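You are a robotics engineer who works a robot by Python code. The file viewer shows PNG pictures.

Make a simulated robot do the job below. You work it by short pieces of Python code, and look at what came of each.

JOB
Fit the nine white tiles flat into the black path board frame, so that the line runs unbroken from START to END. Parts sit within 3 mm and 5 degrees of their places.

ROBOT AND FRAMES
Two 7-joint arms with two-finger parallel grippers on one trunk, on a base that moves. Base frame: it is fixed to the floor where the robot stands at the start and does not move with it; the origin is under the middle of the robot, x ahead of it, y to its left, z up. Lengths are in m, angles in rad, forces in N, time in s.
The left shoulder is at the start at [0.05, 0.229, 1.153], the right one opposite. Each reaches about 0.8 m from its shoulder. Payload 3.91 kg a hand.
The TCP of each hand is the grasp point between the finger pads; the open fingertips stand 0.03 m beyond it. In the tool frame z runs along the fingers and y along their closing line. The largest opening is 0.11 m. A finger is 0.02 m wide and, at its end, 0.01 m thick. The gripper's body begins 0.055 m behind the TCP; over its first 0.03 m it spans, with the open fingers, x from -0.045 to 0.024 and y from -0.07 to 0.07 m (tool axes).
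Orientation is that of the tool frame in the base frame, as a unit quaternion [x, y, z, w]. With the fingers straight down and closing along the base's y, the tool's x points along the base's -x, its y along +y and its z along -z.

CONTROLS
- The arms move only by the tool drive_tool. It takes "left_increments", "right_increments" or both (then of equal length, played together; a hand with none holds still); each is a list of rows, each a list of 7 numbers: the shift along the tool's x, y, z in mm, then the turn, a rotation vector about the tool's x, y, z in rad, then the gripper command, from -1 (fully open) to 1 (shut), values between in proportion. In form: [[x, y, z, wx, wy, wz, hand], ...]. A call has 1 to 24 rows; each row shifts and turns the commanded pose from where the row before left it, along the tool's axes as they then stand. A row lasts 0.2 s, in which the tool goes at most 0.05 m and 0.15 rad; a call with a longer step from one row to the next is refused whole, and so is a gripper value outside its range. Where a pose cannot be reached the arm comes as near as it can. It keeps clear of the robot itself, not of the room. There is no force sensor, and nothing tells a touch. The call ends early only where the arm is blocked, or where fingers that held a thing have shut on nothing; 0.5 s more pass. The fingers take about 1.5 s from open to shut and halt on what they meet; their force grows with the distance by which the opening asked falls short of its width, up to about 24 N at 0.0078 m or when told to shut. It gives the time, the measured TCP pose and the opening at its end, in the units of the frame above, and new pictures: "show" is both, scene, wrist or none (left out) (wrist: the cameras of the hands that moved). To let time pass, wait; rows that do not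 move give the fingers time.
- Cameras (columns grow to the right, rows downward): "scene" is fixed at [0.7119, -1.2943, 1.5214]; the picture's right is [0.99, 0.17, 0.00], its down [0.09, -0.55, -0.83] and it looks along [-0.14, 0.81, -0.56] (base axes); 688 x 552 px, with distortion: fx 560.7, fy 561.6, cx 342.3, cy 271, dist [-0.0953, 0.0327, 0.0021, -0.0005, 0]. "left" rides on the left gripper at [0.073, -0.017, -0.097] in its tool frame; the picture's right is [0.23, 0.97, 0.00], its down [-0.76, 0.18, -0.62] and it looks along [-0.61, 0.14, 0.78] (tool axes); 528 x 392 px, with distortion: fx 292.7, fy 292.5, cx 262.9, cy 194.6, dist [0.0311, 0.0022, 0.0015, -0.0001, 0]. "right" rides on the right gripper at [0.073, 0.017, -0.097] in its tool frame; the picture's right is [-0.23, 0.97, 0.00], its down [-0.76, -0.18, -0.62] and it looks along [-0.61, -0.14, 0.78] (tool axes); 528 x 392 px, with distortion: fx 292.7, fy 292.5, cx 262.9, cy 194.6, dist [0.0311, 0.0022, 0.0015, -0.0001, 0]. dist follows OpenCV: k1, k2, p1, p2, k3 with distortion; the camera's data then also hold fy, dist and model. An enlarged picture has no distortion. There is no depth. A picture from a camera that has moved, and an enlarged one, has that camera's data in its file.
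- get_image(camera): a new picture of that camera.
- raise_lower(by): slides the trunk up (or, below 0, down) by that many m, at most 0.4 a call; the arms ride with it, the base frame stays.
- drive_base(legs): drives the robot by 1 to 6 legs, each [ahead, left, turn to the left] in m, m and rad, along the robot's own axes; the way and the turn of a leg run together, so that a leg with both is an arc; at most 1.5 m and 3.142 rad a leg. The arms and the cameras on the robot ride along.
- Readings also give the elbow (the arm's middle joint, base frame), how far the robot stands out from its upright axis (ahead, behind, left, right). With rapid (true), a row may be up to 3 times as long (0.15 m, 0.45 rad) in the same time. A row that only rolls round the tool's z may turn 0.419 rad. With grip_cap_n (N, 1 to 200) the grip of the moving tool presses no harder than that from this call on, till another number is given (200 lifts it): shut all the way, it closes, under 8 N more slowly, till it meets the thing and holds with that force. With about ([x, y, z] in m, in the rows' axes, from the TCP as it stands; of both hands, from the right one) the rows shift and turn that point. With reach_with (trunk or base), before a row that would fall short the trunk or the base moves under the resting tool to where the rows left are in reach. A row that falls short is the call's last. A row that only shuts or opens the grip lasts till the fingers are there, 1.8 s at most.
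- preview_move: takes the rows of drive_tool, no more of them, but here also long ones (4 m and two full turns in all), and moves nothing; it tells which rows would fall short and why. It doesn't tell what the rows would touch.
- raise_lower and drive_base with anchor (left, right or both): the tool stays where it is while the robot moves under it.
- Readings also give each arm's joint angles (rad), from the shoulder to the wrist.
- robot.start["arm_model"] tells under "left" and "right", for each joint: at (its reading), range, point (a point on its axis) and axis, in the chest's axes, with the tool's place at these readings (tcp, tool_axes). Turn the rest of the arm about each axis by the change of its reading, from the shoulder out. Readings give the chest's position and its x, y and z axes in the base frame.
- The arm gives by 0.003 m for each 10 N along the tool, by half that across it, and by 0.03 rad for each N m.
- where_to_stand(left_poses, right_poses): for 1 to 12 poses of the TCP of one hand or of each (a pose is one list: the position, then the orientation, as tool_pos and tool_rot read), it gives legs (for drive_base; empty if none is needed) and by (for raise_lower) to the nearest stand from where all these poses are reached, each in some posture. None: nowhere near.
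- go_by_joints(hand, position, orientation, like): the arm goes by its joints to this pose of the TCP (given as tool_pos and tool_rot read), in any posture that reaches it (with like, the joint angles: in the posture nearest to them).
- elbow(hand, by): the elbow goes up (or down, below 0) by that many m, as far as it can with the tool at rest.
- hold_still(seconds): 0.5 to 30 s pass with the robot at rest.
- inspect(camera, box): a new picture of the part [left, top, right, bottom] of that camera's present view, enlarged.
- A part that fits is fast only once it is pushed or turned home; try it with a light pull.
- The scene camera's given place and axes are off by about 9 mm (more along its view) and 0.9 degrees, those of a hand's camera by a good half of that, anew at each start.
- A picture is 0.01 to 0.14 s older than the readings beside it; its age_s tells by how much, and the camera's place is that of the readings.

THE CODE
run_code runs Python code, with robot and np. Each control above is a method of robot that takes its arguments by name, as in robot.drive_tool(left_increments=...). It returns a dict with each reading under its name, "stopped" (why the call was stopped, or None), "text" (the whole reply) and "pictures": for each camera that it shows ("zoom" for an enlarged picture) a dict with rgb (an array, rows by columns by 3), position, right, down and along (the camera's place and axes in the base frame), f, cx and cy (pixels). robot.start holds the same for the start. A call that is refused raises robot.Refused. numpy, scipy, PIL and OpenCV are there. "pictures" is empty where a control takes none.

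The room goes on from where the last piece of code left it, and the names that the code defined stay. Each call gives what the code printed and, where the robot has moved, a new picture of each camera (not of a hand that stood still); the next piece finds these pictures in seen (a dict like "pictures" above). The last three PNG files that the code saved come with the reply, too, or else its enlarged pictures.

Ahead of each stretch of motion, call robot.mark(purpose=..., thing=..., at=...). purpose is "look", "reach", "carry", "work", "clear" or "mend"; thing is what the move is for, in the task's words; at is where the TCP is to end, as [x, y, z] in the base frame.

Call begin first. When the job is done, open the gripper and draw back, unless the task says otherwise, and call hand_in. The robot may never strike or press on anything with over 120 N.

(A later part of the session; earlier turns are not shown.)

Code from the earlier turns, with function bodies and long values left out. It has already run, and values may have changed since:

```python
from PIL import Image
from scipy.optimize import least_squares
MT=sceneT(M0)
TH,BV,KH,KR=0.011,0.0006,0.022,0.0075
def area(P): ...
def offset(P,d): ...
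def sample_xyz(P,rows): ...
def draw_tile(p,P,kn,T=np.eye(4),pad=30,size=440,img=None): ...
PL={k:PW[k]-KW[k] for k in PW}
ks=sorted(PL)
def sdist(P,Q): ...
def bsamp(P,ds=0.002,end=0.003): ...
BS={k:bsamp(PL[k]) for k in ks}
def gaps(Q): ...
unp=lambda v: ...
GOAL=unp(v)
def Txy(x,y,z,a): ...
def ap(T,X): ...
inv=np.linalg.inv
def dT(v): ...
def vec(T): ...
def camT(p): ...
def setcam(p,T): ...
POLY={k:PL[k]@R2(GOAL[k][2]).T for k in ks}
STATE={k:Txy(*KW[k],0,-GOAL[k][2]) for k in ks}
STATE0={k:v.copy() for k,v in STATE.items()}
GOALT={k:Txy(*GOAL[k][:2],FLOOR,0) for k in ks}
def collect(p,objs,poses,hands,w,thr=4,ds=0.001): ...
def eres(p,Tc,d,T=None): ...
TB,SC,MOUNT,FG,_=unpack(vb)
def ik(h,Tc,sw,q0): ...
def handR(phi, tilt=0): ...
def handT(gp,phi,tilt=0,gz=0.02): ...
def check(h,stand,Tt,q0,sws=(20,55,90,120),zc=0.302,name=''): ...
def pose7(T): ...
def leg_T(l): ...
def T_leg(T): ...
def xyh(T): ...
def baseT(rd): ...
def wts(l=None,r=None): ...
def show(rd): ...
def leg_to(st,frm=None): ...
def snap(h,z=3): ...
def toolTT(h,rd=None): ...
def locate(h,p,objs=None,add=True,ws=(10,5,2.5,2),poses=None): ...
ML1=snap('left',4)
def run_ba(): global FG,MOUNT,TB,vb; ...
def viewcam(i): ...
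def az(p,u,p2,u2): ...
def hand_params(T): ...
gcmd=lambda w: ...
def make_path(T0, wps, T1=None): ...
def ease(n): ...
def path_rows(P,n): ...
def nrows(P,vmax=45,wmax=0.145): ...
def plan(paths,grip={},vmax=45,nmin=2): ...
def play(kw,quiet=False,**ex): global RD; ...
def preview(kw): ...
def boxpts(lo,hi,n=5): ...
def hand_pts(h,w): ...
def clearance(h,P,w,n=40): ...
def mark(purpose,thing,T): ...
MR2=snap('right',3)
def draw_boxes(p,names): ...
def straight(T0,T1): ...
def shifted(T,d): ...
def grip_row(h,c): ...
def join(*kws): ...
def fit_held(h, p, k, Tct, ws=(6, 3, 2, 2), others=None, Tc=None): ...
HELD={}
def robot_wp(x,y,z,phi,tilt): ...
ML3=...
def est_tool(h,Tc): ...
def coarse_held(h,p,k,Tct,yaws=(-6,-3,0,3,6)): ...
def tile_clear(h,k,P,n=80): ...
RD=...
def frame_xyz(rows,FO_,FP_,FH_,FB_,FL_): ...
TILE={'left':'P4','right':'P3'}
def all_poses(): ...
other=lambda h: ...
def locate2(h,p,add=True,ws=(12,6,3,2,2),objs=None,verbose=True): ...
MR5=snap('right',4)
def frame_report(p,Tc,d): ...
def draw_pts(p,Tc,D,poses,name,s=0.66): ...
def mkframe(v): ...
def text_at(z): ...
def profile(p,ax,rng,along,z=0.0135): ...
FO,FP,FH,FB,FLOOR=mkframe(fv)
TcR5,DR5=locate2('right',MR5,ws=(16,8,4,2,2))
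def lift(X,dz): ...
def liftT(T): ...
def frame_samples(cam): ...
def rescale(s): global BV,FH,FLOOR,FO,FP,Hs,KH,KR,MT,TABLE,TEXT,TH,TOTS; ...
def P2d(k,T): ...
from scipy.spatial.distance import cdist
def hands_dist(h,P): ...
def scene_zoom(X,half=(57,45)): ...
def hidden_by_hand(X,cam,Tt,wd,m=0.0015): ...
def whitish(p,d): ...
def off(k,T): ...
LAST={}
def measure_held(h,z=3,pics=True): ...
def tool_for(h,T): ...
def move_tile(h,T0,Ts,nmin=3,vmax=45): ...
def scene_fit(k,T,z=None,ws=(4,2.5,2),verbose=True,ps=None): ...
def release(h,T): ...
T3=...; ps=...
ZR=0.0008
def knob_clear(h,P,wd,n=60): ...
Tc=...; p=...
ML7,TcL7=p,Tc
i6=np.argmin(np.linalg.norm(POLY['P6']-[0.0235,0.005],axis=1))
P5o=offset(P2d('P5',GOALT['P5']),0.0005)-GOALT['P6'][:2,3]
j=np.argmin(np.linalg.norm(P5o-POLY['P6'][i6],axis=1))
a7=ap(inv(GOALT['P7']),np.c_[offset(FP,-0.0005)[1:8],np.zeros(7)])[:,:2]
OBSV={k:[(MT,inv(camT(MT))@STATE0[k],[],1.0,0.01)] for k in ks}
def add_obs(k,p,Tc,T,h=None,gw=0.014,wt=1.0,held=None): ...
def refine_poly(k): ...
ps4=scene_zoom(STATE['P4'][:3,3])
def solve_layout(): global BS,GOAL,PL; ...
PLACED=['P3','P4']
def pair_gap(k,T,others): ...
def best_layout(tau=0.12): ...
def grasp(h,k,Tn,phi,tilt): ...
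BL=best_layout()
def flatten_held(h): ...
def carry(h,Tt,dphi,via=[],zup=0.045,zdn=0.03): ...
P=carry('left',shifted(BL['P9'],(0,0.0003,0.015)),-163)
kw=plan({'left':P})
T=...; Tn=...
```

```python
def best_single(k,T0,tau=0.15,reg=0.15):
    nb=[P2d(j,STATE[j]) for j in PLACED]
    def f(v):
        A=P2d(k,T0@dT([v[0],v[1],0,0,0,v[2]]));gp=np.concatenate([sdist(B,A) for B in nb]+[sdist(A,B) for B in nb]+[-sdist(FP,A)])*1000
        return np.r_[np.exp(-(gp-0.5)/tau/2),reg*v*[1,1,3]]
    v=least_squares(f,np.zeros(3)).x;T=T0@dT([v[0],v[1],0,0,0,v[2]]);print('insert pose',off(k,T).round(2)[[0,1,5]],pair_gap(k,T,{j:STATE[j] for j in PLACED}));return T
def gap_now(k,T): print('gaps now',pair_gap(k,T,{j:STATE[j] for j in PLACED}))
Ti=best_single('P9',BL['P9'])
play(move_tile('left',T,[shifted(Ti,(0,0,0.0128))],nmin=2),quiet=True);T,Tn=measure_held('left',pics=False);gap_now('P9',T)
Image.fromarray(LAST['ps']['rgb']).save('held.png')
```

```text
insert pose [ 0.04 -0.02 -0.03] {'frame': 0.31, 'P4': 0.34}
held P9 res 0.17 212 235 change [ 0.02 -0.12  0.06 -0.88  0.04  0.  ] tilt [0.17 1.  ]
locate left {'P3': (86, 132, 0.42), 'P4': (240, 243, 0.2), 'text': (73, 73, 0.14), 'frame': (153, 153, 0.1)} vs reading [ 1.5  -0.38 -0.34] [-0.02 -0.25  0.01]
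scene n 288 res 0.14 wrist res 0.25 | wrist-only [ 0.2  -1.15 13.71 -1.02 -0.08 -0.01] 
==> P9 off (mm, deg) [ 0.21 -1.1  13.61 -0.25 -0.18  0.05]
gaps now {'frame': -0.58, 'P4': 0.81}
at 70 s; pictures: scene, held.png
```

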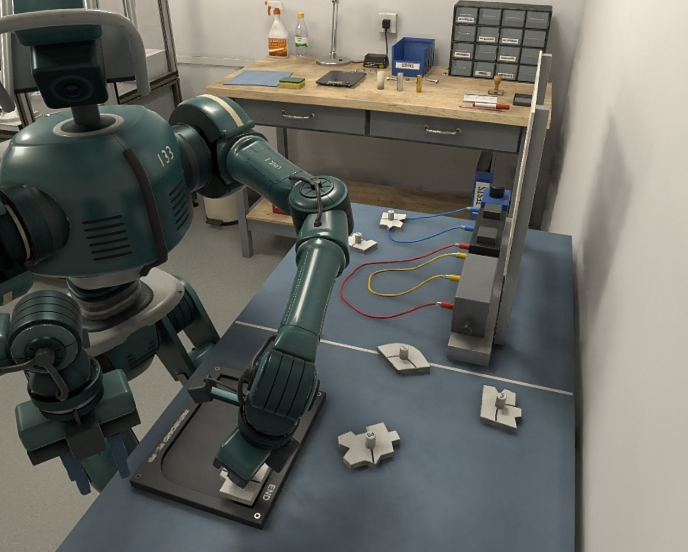

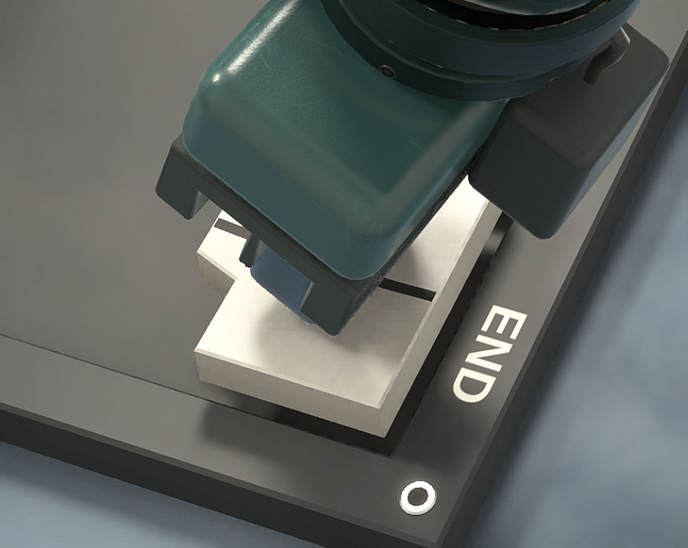

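```python
LOG=[]
def step(h,T,d,nmin=3,Rto=None,pics=False):
    k=TILE[h];Tb=shifted(T,np.array(d)/1000)
    if Rto is not None: Tb[:3,:3]=Rto[:3,:3]
    q=RD[h+'_joint angles'];Ta=tool_for(h,T);Tt=tool_for(h,Tb)
    play(move_tile(h,T,[Tb],nmin=nmin),quiet=True);T2,Tn=measure_held(h,pics=pics);gap_now(k,T2)
    print('cmd',(off(k,Tb)-off(k,T)).round(2),'err',(off(k,T2)-off(k,Tb)).round(2));LOG.append((h,q,Ta,Tt,Tn,T,Tb,T2))
    if not pics: Image.fromarray(LAST['ps']['rgb']).save('held.png')
    return T2,Tn
T,Tn=step('left',T,(0,0.2,-4.0))
```

```text
held P9 res 0.16 233 235 change [ 0.02 -0.12  0.04 -0.73  0.01 -0.05] tilt [0.1  1.01]
locate left {'P3': (81, 127, 0.33), 'P4': (239, 242, 0.21), 'text': (79, 79, 0.12), 'frame': (149, 151, 0.17)} vs reading [ 0.62 -1.64  0.28] [ 0.   -0.25  0.  ]
scene n 278 res 0.15 wrist res 0.22 | wrist-only [-0.5  -1.05  9.42 -1.01 -0.15 -0.03] 
==> P9 off (mm, deg) [-0.63 -1.02  9.4  -0.19 -0.23 -0.03]
gaps now {'frame': -0.54, 'P4': 0.03}
cmd [ 0.   0.2 -4.   0.   0.   0. ] err [-0.84 -0.12 -0.21  0.06 -0.05 -0.08]
at 71 s; pictures: scene, left, held.png
```

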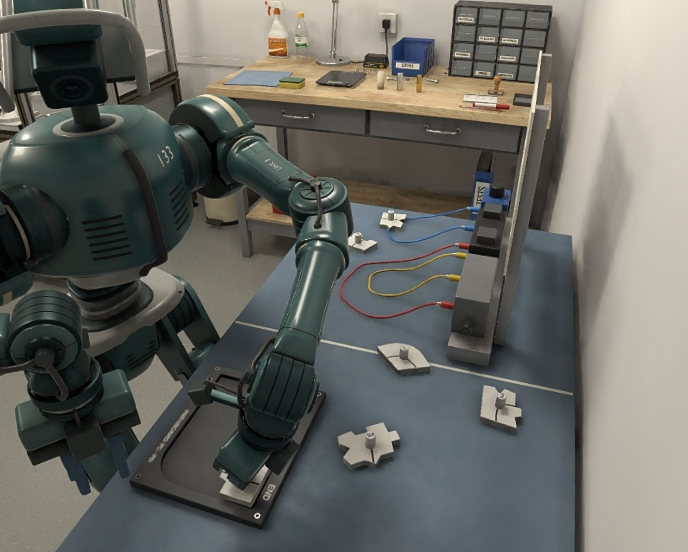

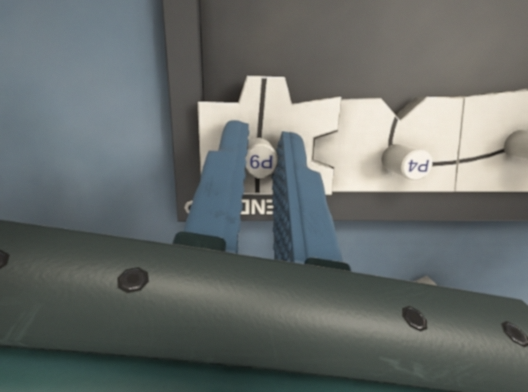

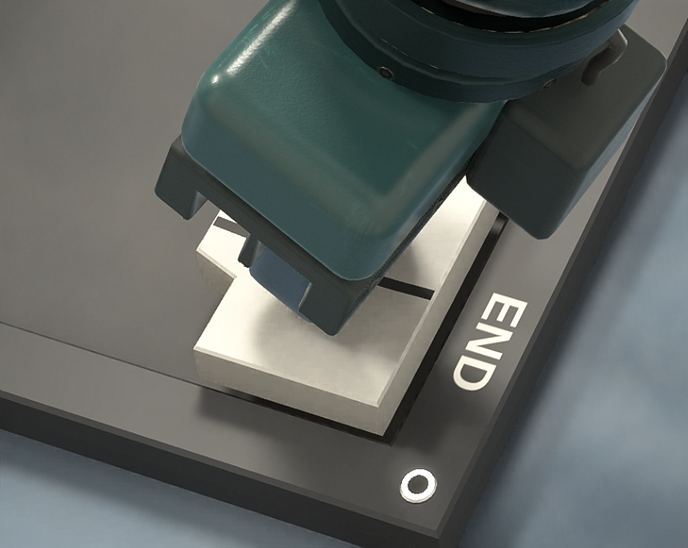

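```python
def insert(h,T,d1,zend=-0.3,pics=False):
    k=TILE[h];Ta=shifted(T,np.array(d1)/1000);Tb=Ta.copy();Tb[2,3]=FLOOR+ZR+zend/1000;q=RD[h+'_joint angles'];A_,B_=tool_for(h,T),tool_for(h,Tb)
    kw=move_tile(h,Ta,[Tb],nmin=5)
    if np.abs(d1).max()>0: kw=join(move_tile(h,T,[Ta],nmin=2),kw)
    play(kw,quiet=True);T2,Tn=measure_held(h,pics=pics);gap_now(k,T2)
    print('cmd',(off(k,Tb)-off(k,T)).round(2),'err',(off(k,T2)-off(k,Tb)).round(2));LOG.append((h,q,A_,B_,Tn,T,Tb,T2))
    if not pics: Image.fromarray(LAST['ps']['rgb']).save('held.png')
    return T2,Tn
T,Tn=insert('left',T,(0.45,1.0,-0.7))
```

```text
held P9 res 0.09 206 208 change [-0.03 -0.01  0.08 -0.48  0.88  0.18] tilt [0.98 0.7 ]
locate left {'P3': (73, 119, 0.35), 'P4': (277, 284, 0.19), 'text': (71, 71, 0.18), 'frame': (136, 140, 0.17)} vs reading [-0.44 -0.14  0.23] [-0.05 -0.22  0.04]
scene n 165 res 0.07 wrist res 0.17 | wrist-only [-0.19  0.01  0.51 -0.75  0.77  0.21] 
==> P9 off (mm, deg) [-0.17  0.05  0.34 -0.1  -0.11  0.08]
gaps now {'frame': 0.56, 'P4': 0.06}
cmd [ 0.45  1.   -9.7   0.    0.    0.  ] err [0.01 0.07 0.64 0.09 0.13 0.11]
at 72 s; pictures: scene, left, held.png
```

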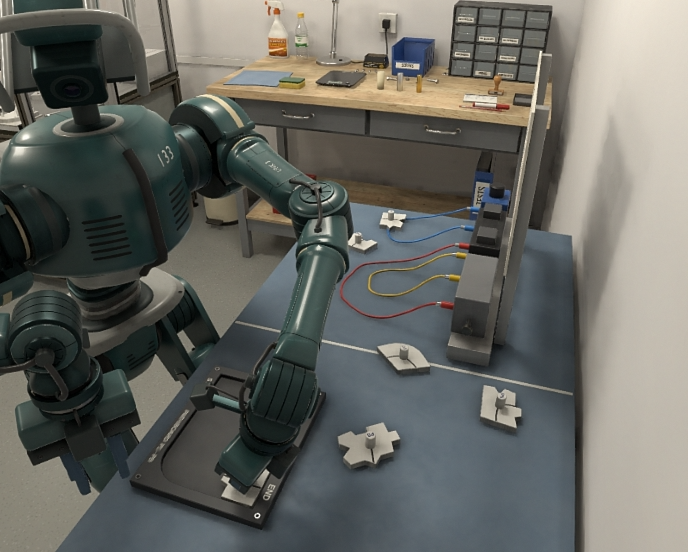

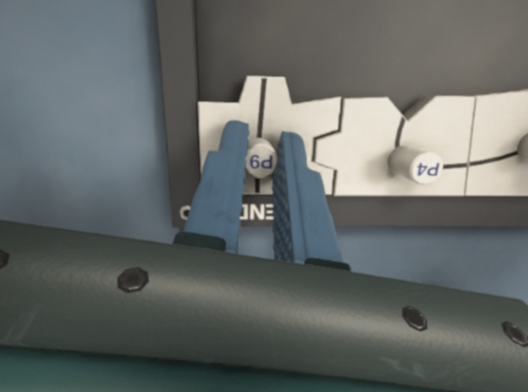

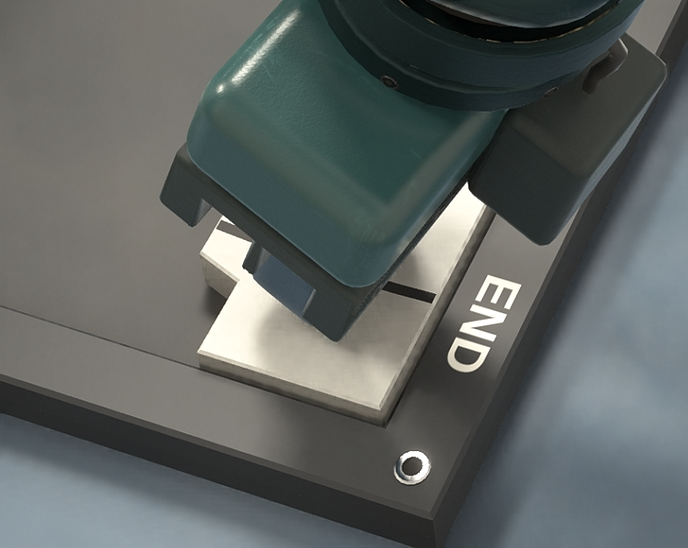

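```python
def update_placed(keys=None):
    for k in (PLACED if keys is None else keys):
        T=scene_fit(k,STATE[k],FLOOR+ZR,ws=(3,2,1.5))
        if T is not None and LAST['sres']<0.35 and len(LAST['sd']['q'])>90: STATE[k]=T
def let_go(h,T,Tn,wps,purpose,thing,wd=0.036,go=True):
    k=TILE[h];w=hand_params(Tn);w[3]+=360*np.round((wps[0][3]-w[3])/360);d=np.array(wps[0])-w;d[2]=0;d*=0.002/np.linalg.norm(d[:2])
    P=make_path(Tn,[w+d+[0,0,0.035,0,0]]+wps);kw=plan({h:P},{h:gcmd(wd)})
    TILE[h]=None;STATE[k]=T;print(clearance(h,P,wd),knob_clear(h,P,wd),'hands %.3f'%hands_dist(h,P));TILE[h]=k;STATE.pop(k)
    if not(preview(kw) and go): return False
    mark('clear','white tile '+k,shifted(Tn,(0,0,0.035)));play(grip_row(h,gcmd(wd)),quiet=True);release(h,T);PLACED.append(k)
    mark(purpose,thing,P(1.));return play(kw)
def hover_look(h,k):
    p=snap(h,3);Tc,D=locate2(h,p,objs=[j for j in STATE if j not in PLACED]+['text','frame'])
    add_obs(k,p,Tc,STATE[k],h,RD[h+'_grip_width']);refine_poly(k)
    Image.fromarray(draw_tile(setcam(p,Tc),POLY[k],np.zeros(2),STATE[k],size=600)).save('c1.png');return est_tool(h,Tc)
k2=STATE['P2'][:3,3]
if let_go('left',T,Tn,[(0.15,-0.60,0.085,135,3),(k2[0],k2[1],0.056,130,0)],'reach','white tile P2'):
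    update_placed();Tn=hover_look('left','P2')
```

```text
{'table': (21, 0.0)} {'P2': (12.5, 34.4), 'P4': (25.2, 5.2), 'P9': (0.0, 3.0)} hands 0.049
14 rows: every row is in reach
t 76.4 stopped None base [ -0.175  -0.628 -19.49 ] chest [-0.175 -0.627  0.304] out [0.406, 0.295, 0.528, 0.566]
  left gp [ 0.1423 -0.5557  0.0541] z [-0.002  0.001 -1.   ] w 0.0355 q [1.778, 0.902, -1.965, 2.473, -1.669, 1.328, -2.119] elbow [ 0.216 -0.275  0.337] sw 102
  right gp [ 0.0774 -0.9863  0.1305] z [ 0.003 -0.005 -1.   ] w 0.0339 q [1.714, 1.161, -1.597, 2.206, 1.672, -1.62, 1.41] elbow [-0.165 -1.166  0.324] sw 90
scene P3 328 395 res 0.15 [-0.08  0.52  0.    0.    0.    0.22]
scene P4 408 414 res 0.12 [0.32 1.05 0.   0.   0.   0.13]
scene P9 408 408 res 0.20 [-0.14  0.23  0.    0.    0.    0.11]
locate left {'P2': (248, 248, 0.16), 'P7': (21, 21, 0.03)} vs reading [-0.05 -0.36  0.19] [-0.55  0.01 -0.12]
P2 max change 0.08 [(560, 0.08), (342, 0.06)]
at 76 s; pictures: scene, left, c1.png
```

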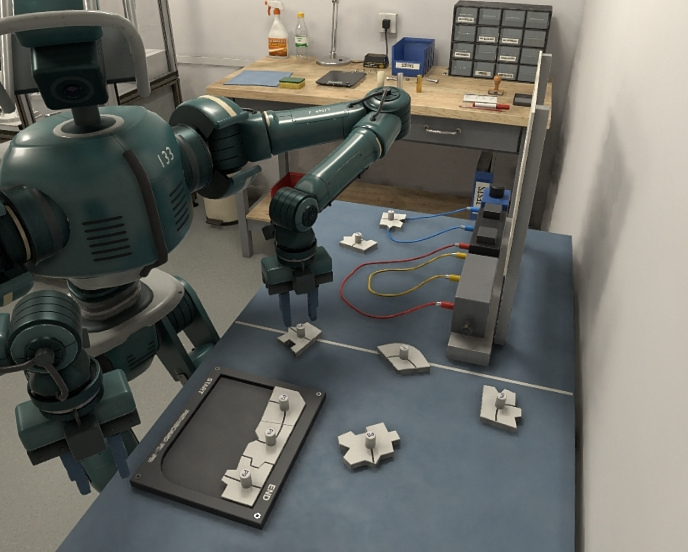

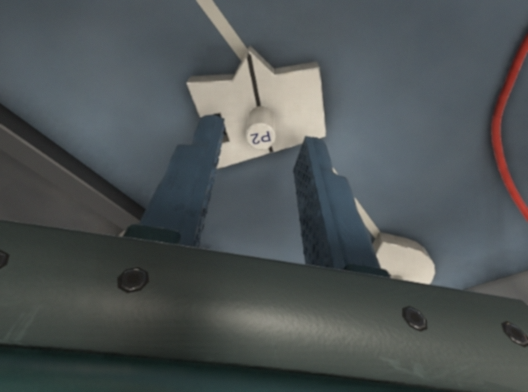

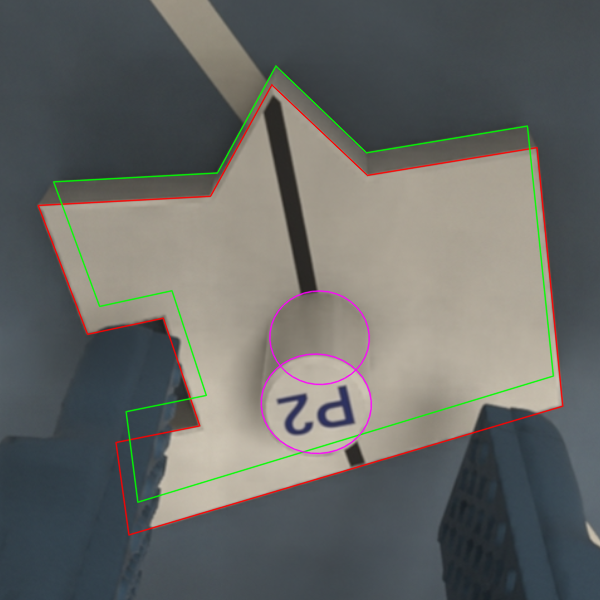

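```python
U=grasp('left','P2',Tn,130,0)
if U is not None:
    BL=best_layout();flatten_held('left');P=carry('left',shifted(BL['P2'],(-0.005,-0.005,0.005)),24,zup=0.028,zdn=0.024);kw=plan({'left':P})
    if preview(kw):
        mark('carry','white tile P2',tool_for('left',BL['P2']));play(kw);T,Tn=measure_held('left');print(off('P2',BL['P2']))
```

```text
5 rows: every row is in reach
t 79.1 stopped None base [ -0.175  -0.628 -19.49 ] chest [-0.175 -0.627  0.304] out [0.406, 0.295, 0.524, 0.566]
  left gp [ 0.1427 -0.5581  0.0236] z [-0.003  0.003 -1.   ] w 0.0141 q [1.698, 0.878, -2.012, 2.442, -1.782, 1.29, -2.1] elbow [ 0.227 -0.28   0.32 ] sw 102
  right gp [ 0.0774 -0.9863  0.1304] z [ 0.003 -0.005 -1.   ] w 0.0339 q [1.714, 1.161, -1.597, 2.206, 1.672, -1.62, 1.412] elbow [-0.165 -1.166  0.324] sw 90
held P2 res 0.06 330 330 change [ 0.11  0.06 -0.49  0.24  0.27  0.11] tilt [ 0.15 -0.33]
tile vs start [-1.18 -0.19 -0.49  0.24  0.27  0.12]
scene: moved [-0.36 -0.35  0.    0.    0.   -0.03] res 0.1
[  0.1427  -0.5581   0.0236 130.0688   0.2557] [  0.13    -0.7339   0.0351 154.5866   0.2557] {'table': (14, 0.0)} {'table': (0, 0.0)} {'P3': (23.3, 6.0), 'P4': (38.8, 5.8)} hands 0.141
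10 rows: every row is in reach
t 81.5 stopped None base [ -0.175  -0.628 -19.49 ] chest [-0.175 -0.627  0.304] out [0.406, 0.295, 0.35, 0.566]
  left gp [ 0.1321 -0.7324  0.0386] z [-0.004  0.001 -1.   ] w 0.014 q [1.663, 0.258, -1.843, 2.007, -1.592, 1.307, -1.508] elbow [ 0.253 -0.47   0.324] sw 102
  right gp [ 0.0774 -0.9863  0.1304] z [ 0.003 -0.005 -1.   ] w 0.0339 q [1.714, 1.161, -1.597, 2.206, 1.672, -1.62, 1.41] elbow [-0.165 -1.166  0.324] sw 90
held P2 res 0.06 329 329 change [-0.13  0.07  0.14  0.26  0.42 -0.01] tilt [ 0.41 -0.19]
locate left {'P3': (66, 66, 0.31), 'P4': (59, 59, 0.31), 'P9': (28, 28, 0.16), 'frame': (131, 184, 0.15)} vs reading [-1.38 -0.46 -0.96] [0.08 0.17 0.08]
scene n 454 res 0.09 wrist res 0.10 | wrist-only [-4.63 -3.75  7.69  0.27  0.59  0.03] 
==> P2 off (mm, deg) [-4.44 -3.62  7.16  0.02 -0.06 -0.14]
[-0.1711  0.129   0.      0.      0.      0.0691]
at 82 s; pictures: scene, left, held.png
```

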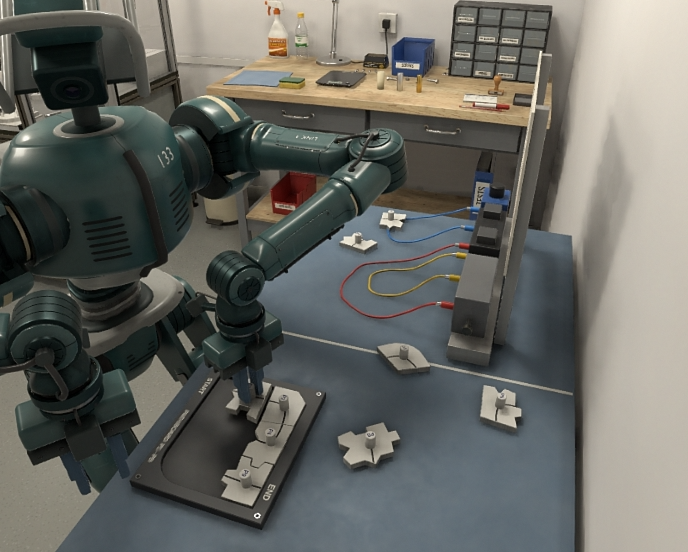

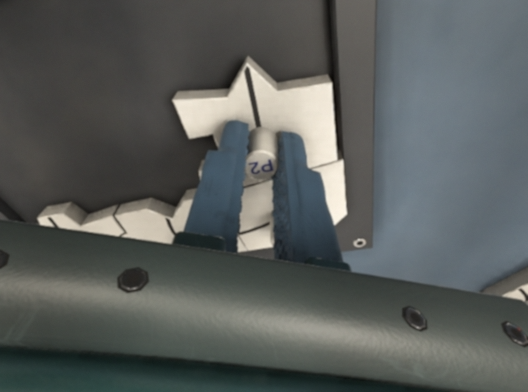

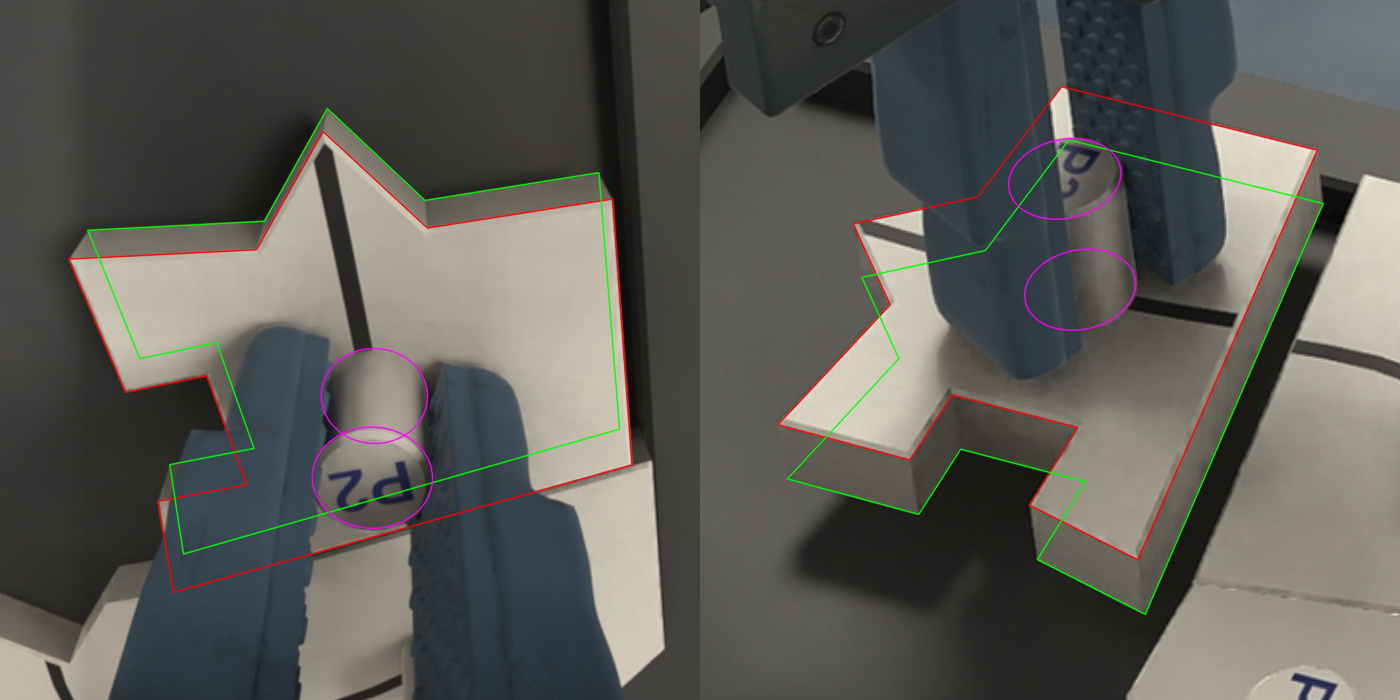

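```python
o=off('P2',T);T,Tn=step('left',T,np.array([0.2,0.2,-0.4])-o[:3],nmin=4,Rto=BL['P2'])
```

```text
held P2 res 0.06 330 330 change [ 0.02  0.01  0.02  0.14 -0.09  0.02] tilt [ 0.29 -0.07]
locate left {'P3': (73, 73, 0.41), 'P4': (65, 65, 0.29), 'P9': (7, 7, 0.87), 'frame': (98, 150, 0.13)} vs reading [ 0.93 -0.19  0.88] [0.13 0.2  0.13]
scene n 367 res 0.08 wrist res 0.08 | wrist-only [-1.04 -1.43  0.72  0.19  0.49  0.43] 
==> P2 off (mm, deg) [-0.99 -1.39  0.44 -0.01 -0.07  0.26]
gaps now {'frame': 1.74, 'P3': 1.56, 'P4': 1.49}
cmd [ 4.64  3.82 -7.56 -0.02  0.06  0.21] err [-1.19 -1.59  0.84 -0.01 -0.07  0.19]
at 83 s; pictures: scene, left, held.png
```

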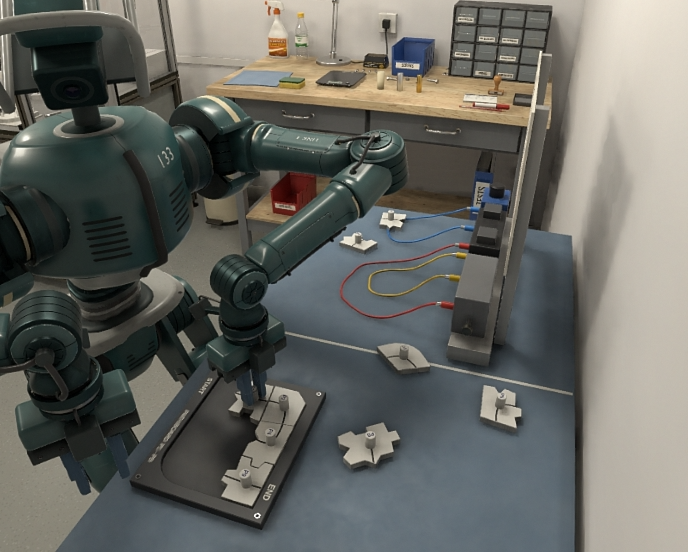

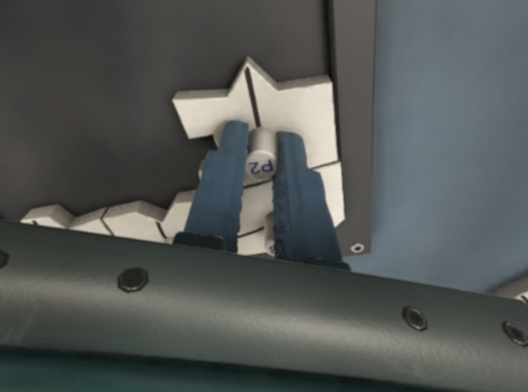

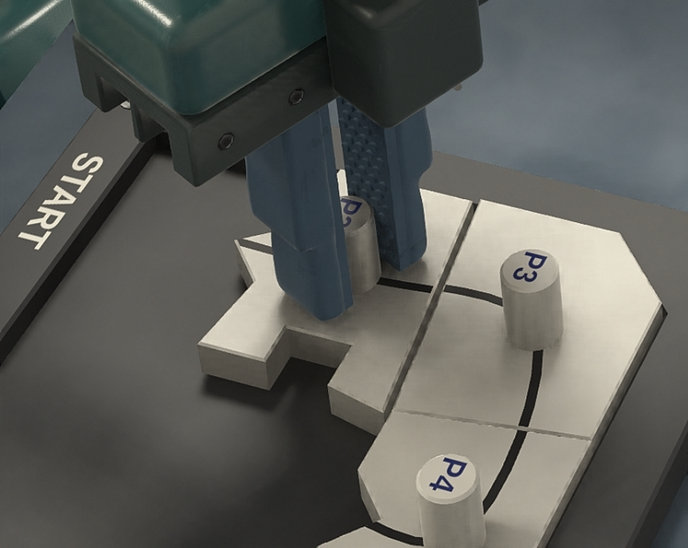

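```python
T,Tn=step('left',T,(1.15,1.55,-0.5),nmin=2)
```

```text
held P2 res 0.06 330 330 change [-0.01  0.04  0.02  0.16 -0.    0.04] tilt [ 0.29 -0.09]
locate left {'P3': (68, 68, 0.2), 'P4': (52, 52, 0.52), 'P9': (7, 7, 0.35), 'frame': (98, 123, 0.1)} vs reading [ 0.59 -0.56  0.23] [0.19 0.22 0.12]
scene n 366 res 0.08 wrist res 0.07 | wrist-only [-0.55 -0.72  0.66  0.29  0.51  0.41] 
==> P2 off (mm, deg) [-0.28 -0.6   0.07  0.03 -0.12  0.23]
gaps now {'frame': 0.96, 'P3': 0.78, 'P4': 0.8}
cmd [ 1.15  1.55 -0.5   0.    0.    0.  ] err [-0.44 -0.76  0.13  0.04 -0.05 -0.03]
at 83 s; pictures: scene, held.png
```

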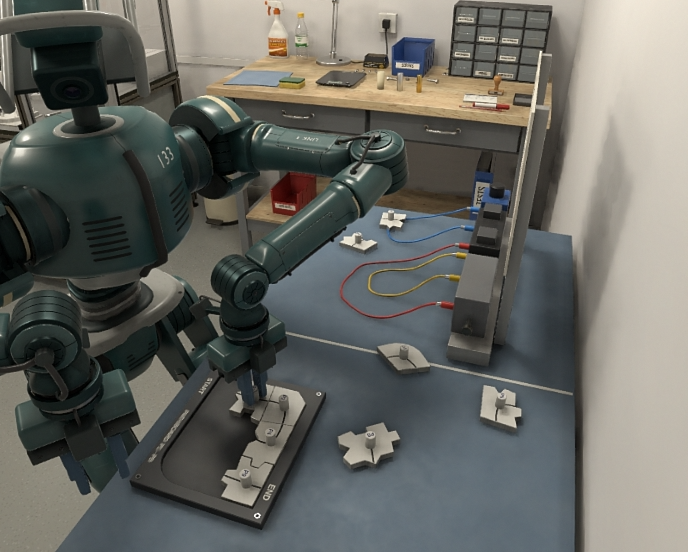

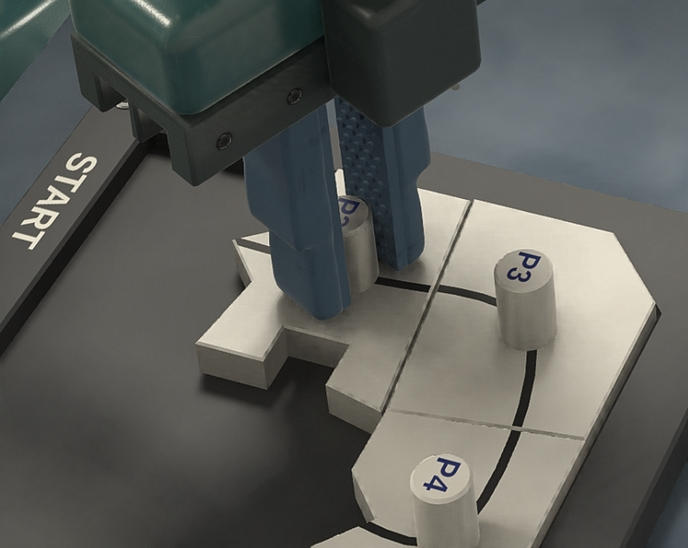

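```python
mark('work','white tile P2',tool_for('left',BL['P2']));T,Tn=step('left',T,(0.55,1.3,0.2),nmin=2)
```

```text
held P2 res 0.06 330 330 change [-0.03  0.02  0.04  0.13  0.05  0.03] tilt [ 0.34 -0.09]
locate left {'P3': (46, 55, 0.14), 'P4': (58, 58, 0.53), 'P9': (8, 8, 0.27), 'frame': (87, 87, 0.06)} vs reading [ 0.12 -0.67  0.85] [0.24 0.39 0.19]
scene n 304 res 0.13 wrist res 0.07 | wrist-only [0.14 0.3  0.76 0.33 0.73 0.48] 
==> P2 off (mm, deg) [ 0.42  0.55 -0.05 -0.01 -0.11  0.26]
gaps now {'frame': -0.2, 'P3': -0.08, 'P4': 0.17}
cmd [0.55 1.3  0.2  0.   0.   0.  ] err [ 0.15 -0.15 -0.31 -0.04  0.01  0.03]
at 84 s; pictures: scene, held.png
```

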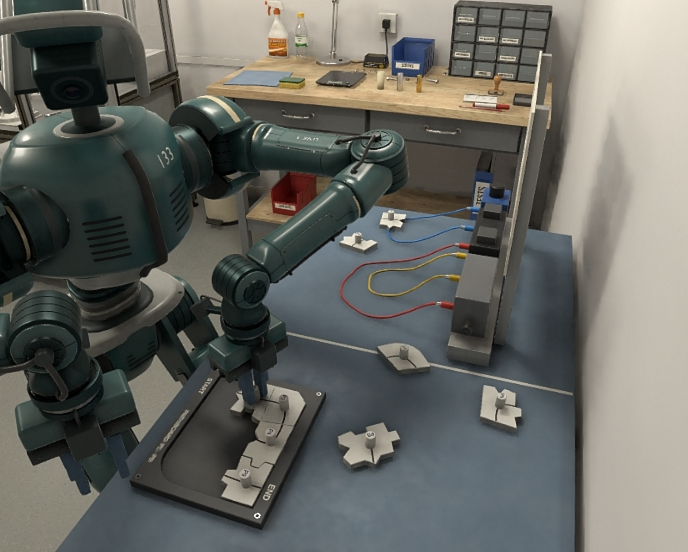

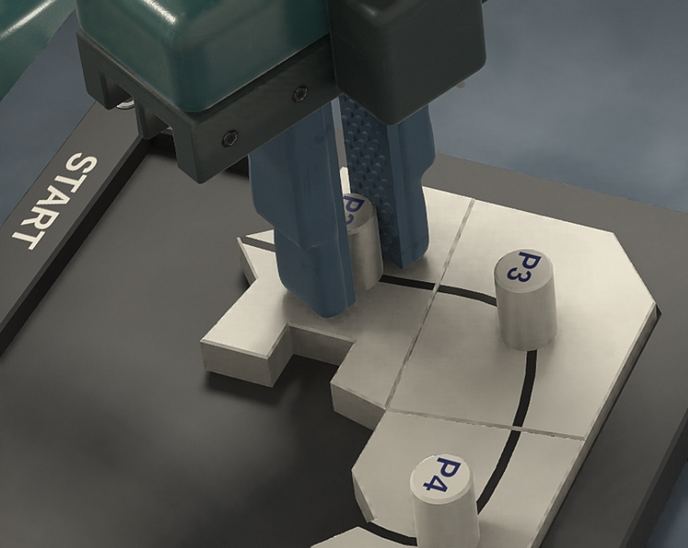

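```python
k8=STATE['P8'][:3,3];k5=STATE['P5'][:3,3];w=hand_params(Tn)
PLf=make_path(Tn,[w+[0.001,0.002,0.035,0,0],(0.235,-0.46,0.11,195,0),(0.165,-0.24,0.085,240,0),(k8[0],k8[1],0.056,245,0)])
PRt=make_path(toolTT('right'),[(0.31,-0.775,0.09,128,0),(k5[0],k5[1],0.056,127,0)])
print(clearance('left',PLf,0.036),clearance('right',PRt,0.036),knob_clear('right',PRt,0.036),min(cdist(ap(PLf(u),hand_pts('left',.036)),ap(PRt(u),hand_pts('right',.036))).min() for u in np.linspace(0,1,20)))
kw=plan({'left':PLf,'right':PRt},{'left':gcmd(0.036),'right':gcmd(0.036)})
if preview(kw):
    mark('clear','white tile P2',shifted(Tn,(0,0,0.035)));play(grip_row('left',gcmd(0.036)),quiet=True);release('left',T);PLACED.append('P2')
    mark('reach','white tiles P5 and P8',PRt(1.));play(kw)
    update_placed();TnL=hover_look('left','P8');Tn=hover_look('right','P5')
```

```text
{'table': (20, 0.0)} {'table': (46, 1.0)} {'P5': (12.5, 34.4)} 0.11081010263761255
21 rows: every row is in reach
t 89.3 stopped None base [ -0.175  -0.628 -19.49 ] chest [-0.175 -0.627  0.304] out [0.572, 0.295, 0.546, 0.295]
  left gp [ 0.1453 -0.2087  0.0537] z [-0.009 -0.002 -1.   ] w 0.0358 q [1.796, 2.295, -1.819, 2.258, -1.731, 1.613, -1.689] elbow [-0.144 -0.135  0.255] sw 84
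  right gp [ 0.3304 -0.753   0.0561] z [-0.004 -0.    -1.   ] w 0.0366 q [1.531, -0.016, -1.639, 1.051, 1.573, -1.496, 1.649] elbow [ 0.093 -0.939  0.29 ] sw 92
scene P3 323 395 res 0.24 [0.3  0.43 0.   0.   0.   0.06]
scene P4 404 414 res 0.13 [0.35 0.99 0.   0.   0.   0.2 ]
scene P9 408 408 res 0.21 [-0.14  0.23 -0.    0.    0.    0.12]
scene P2 392 493 res 0.09 [0.73 0.47 0.   0.   0.   0.26]
locate left {'P1': (33, 37, 0.07), 'P8': (229, 238, 0.15)} vs reading [-1.34 -0.18 -0.52] [ 0.2  -0.07 -0.03]
P8 max change 0.10 [(465, 0.09), (444, 0.07), (318, 0.06)]
locate right {'P5': (307, 307, 0.18), 'text': (212, 212, 0.05)} vs reading [ 0.6  -0.68 -0.35] [-0.17 -0.19  0.01]
P5 max change 0.09 [(577, 0.08), (526, 0.06), (436, 0.06)]
at 89 s; pictures: scene, right, left, c1.png
```

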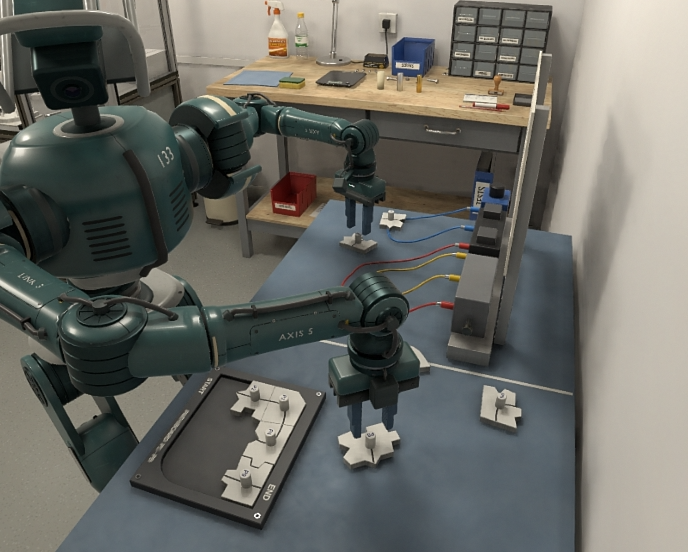

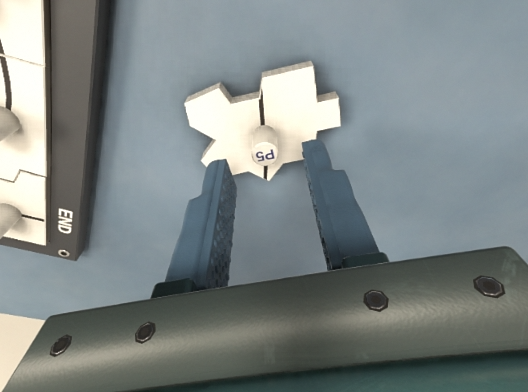

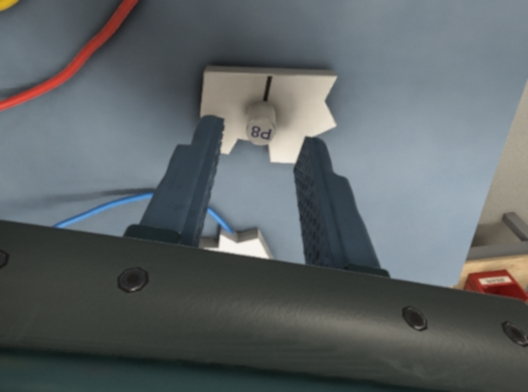

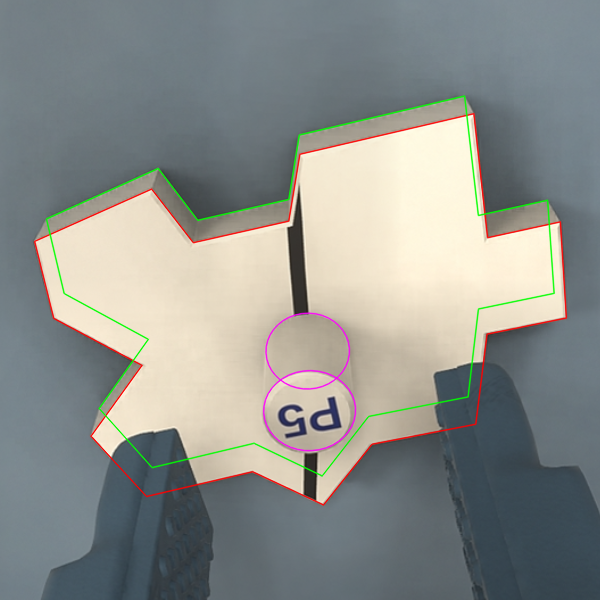

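```python
U=grasp('right','P5',Tn,127,0)
if U is not None:
    BL=best_layout();print('layout',off('P5',BL['P5']));Ti=best_single('P5',BL['P5'],reg=0.4);flatten_held('right')
    P=carry('right',shifted(Ti,(0,0,0.016)),53,zup=0.05,zdn=0.033);kw=plan({'right':P})
    if preview(kw) and min(min(v) for v in knob_clear('right',P,0.015).values())>4:
        mark('carry','white tile P5',tool_for('right',Ti));play(kw);T,Tn=measure_held('right');gap_now('P5',T)
```

```text
5 rows: every row is in reach
t 91.9 stopped None base [ -0.175  -0.628 -19.49 ] chest [-0.176 -0.624  0.304] out [0.57, 0.295, 0.546, 0.295]
  left gp [ 0.1455 -0.2087  0.0537] z [-0.007 -0.    -1.   ] w 0.0358 q [1.796, 2.295, -1.82, 2.258, -1.733, 1.613, -1.689] elbow [-0.144 -0.135  0.255] sw 84
  right gp [ 0.3297 -0.7545  0.0245] z [ 0.005  0.002 -1.   ] w 0.0141 q [1.485, -0.01, -1.682, 1.054, 1.55, -1.428, 1.653] elbow [ 0.094 -0.937  0.277] sw 93
held P5 res 0.05 461 463 change [-0.4  -0.01  0.93 -0.1   0.14  0.03] tilt [ 0.16 -0.06]
tile vs start [-0.58 -0.32  0.93 -0.1   0.14 -0.24]
scene: moved [-0.07 -0.78  0.    0.    0.   -0.21] res 0.1
layout [ 0.4454  0.544   0.      0.      0.     -0.1494]
insert pose [ 0.32  0.48 -0.34] {'frame': 40.29, 'P3': 0.65, 'P4': 0.02, 'P9': 0.53, 'P2': 0.06}
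[  0.3297  -0.7545   0.0245 127.2403  -0.0777] [  0.1409  -0.7962   0.0456 180.54    -0.0777] {'table': (14, 0.0)} {'table': (2, 0.0)} {'P3': (15.8, 5.1), 'P4': (12.3, 5.1), 'P9': (40.0, 5.1), 'P2': (14.7, 5.1)} hands 0.370
14 rows: every row is in reach
t 95.2 stopped None base [ -0.175  -0.628 -19.49 ] chest [-0.175 -0.625  0.302] out [0.402, 0.295, 0.546, 0.413]
  left gp [ 0.1455 -0.2087  0.0537] z [-0.007 -0.    -1.   ] w 0.0358 q [1.796, 2.295, -1.813, 2.26, -1.728, 1.618, -1.689] elbow [-0.145 -0.131  0.255] sw 84
  right gp [ 0.1388 -0.7956  0.0459] z [ 0.002  0.002 -1.   ] w 0.0141 q [1.55, 0.48, -1.709, 2.044, 1.485, -1.443, 1.227] elbow [ 0.021 -1.068  0.295] sw 94
held P5 res 0.07 454 463 change [-0.03 -0.    0.02 -0.09  0.16 -0.01] tilt [0.13 0.27]
locate right {'P3': (170, 232, 0.21), 'P4': (6, 6, 0.63), 'P9': (171, 173, 0.64), 'P2': (264, 266, 0.18), 'frame': (299, 310, 0.22)} vs reading [ 0.96 -0.67 -0.84] [ 0.12 -0.03 -0.1 ]
scene n 405 res 0.11 wrist res 0.19 | wrist-only [-0.8   0.32 15.5  -0.16  0.1  -0.66] 
==> P5 off (mm, deg) [-0.69  0.29 15.33  0.07 -0.06 -0.57]
gaps now {'frame': 41.32, 'P3': 1.53, 'P4': 0.57, 'P9': 1.2, 'P2': -0.81}
at 95 s; pictures: scene, right, held.png
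```

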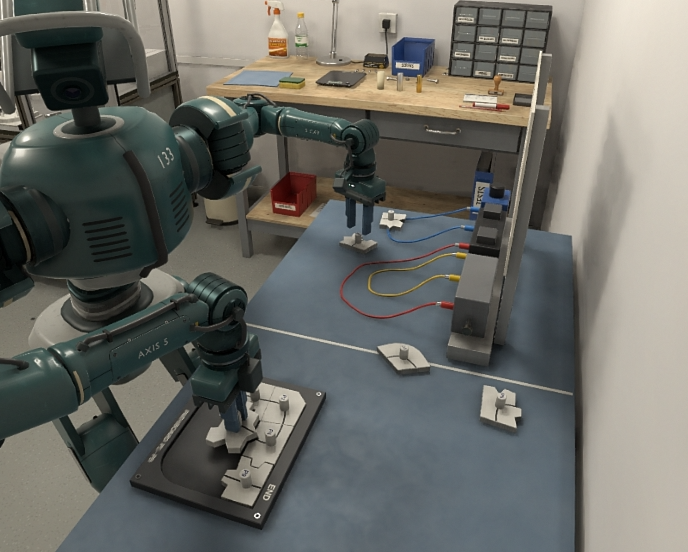

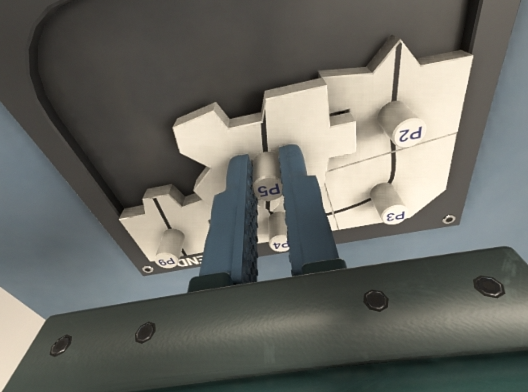

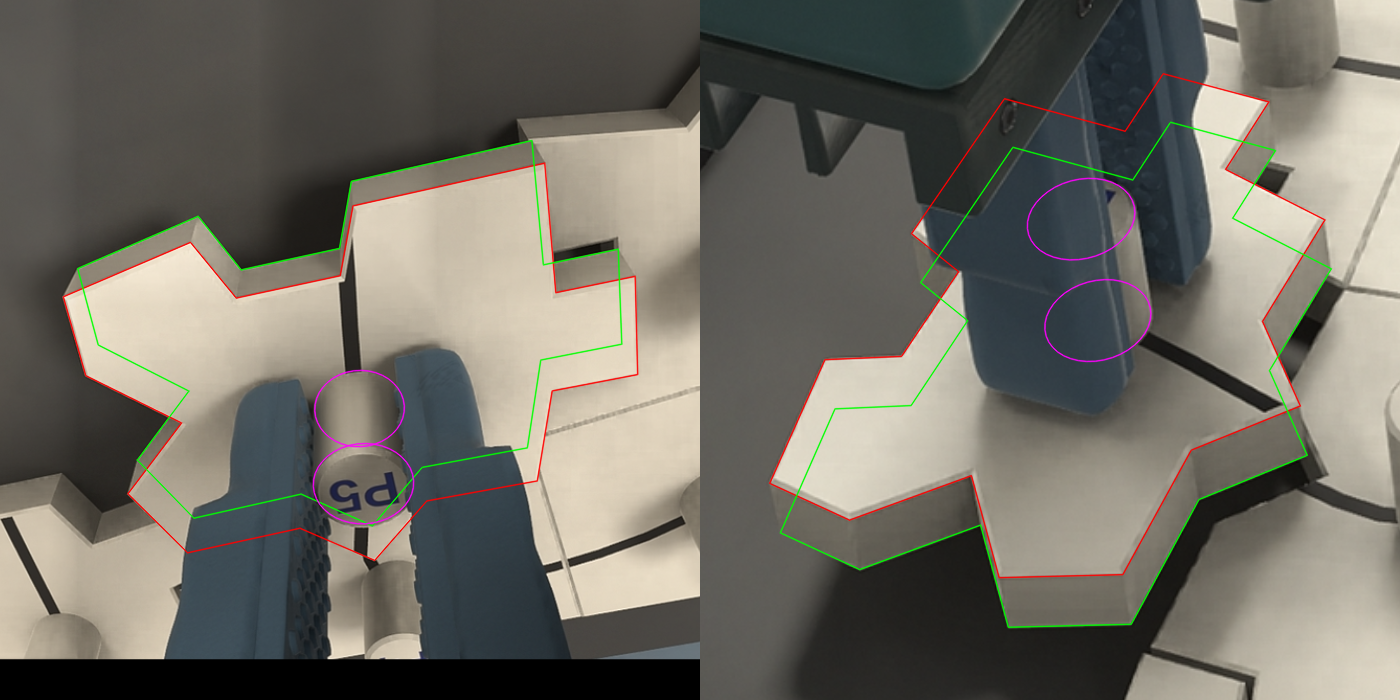

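```python
o=off('P5',T);T,Tn=step('right',T,np.array([0.3,0.5,12.3])-o[:3],nmin=2,Rto=Ti)
```

```text
held P5 res 0.07 453 463 change [-0.11  0.01  0.15 -0.2   0.17 -0.08] tilt [0.13 0.26]
locate right {'P3': (169, 229, 0.17), 'P4': (13, 13, 0.63), 'P9': (173, 175, 0.58), 'P2': (260, 263, 0.18), 'frame': (283, 295, 0.21)} vs reading [-0.6  -0.01  0.56] [ 0.1  -0.02 -0.15]
scene n 407 res 0.12 wrist res 0.21 | wrist-only [ 0.38  1.54 11.89 -0.16  0.12 -0.71] 
==> P5 off (mm, deg) [ 0.51  1.51 11.72  0.05 -0.08 -0.62]
gaps now {'frame': 40.13, 'P3': 0.06, 'P4': -0.04, 'P9': 1.4, 'P2': -0.79}
cmd [ 0.99  0.21 -3.03 -0.07  0.06  0.23] err [ 0.2   1.01 -0.58  0.05 -0.08 -0.27]
at 96 s; pictures: scene, right, held.png
```

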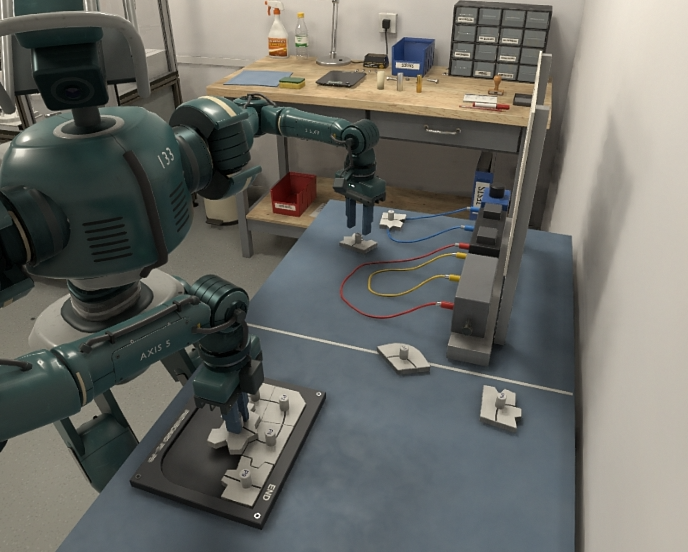

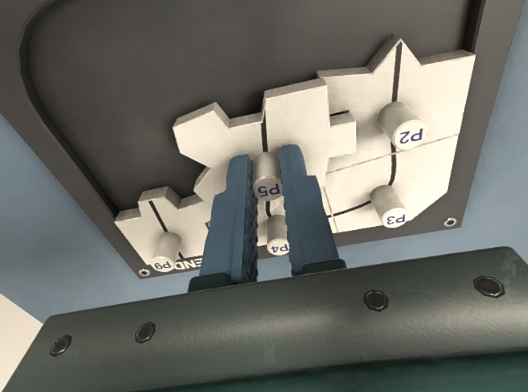

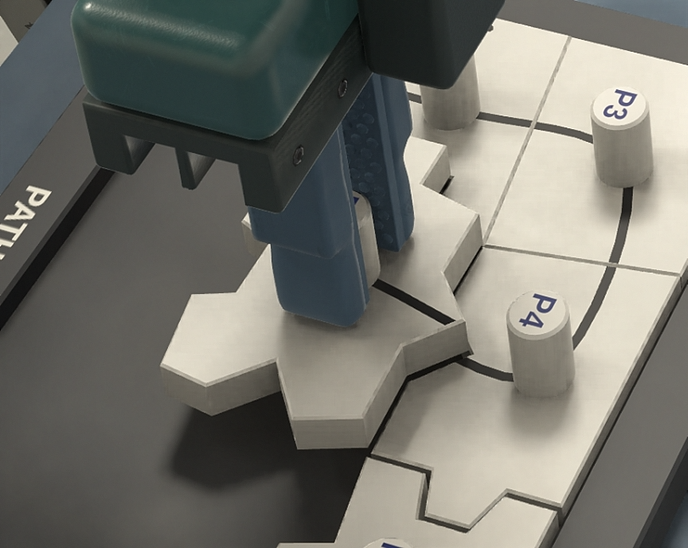

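```python
T,Tn=insert('right',T,(-0.15,-0.9,-0.2),zend=7.0)
```

```text
held P5 res 0.08 437 463 change [-0.11  0.02  0.15 -0.2   0.19 -0.09] tilt [0.12 0.24]
locate right {'P3': (160, 222, 0.19), 'P4': (3, 16, 1.18), 'P9': (171, 173, 0.62), 'P2': (262, 266, 0.25), 'frame': (265, 277, 0.23)} vs reading [ 0.05 -1.17 -0.74] [ 0.16  0.06 -0.11]
scene n 330 res 0.11 wrist res 0.21 | wrist-only [ 0.63  0.24  8.29 -0.08  0.19 -0.68] 
==> P5 off (mm, deg) [ 0.75  0.23  8.17  0.12 -0.03 -0.6 ]
gaps now {'frame': 39.89, 'P3': 0.79, 'P4': -0.55, 'P9': 0.11, 'P2': 0.15}
cmd [-0.15 -0.9  -4.72  0.    0.    0.  ] err [ 0.39 -0.39  1.17  0.07  0.05  0.02]
at 97 s; pictures: scene, right, held.png
```

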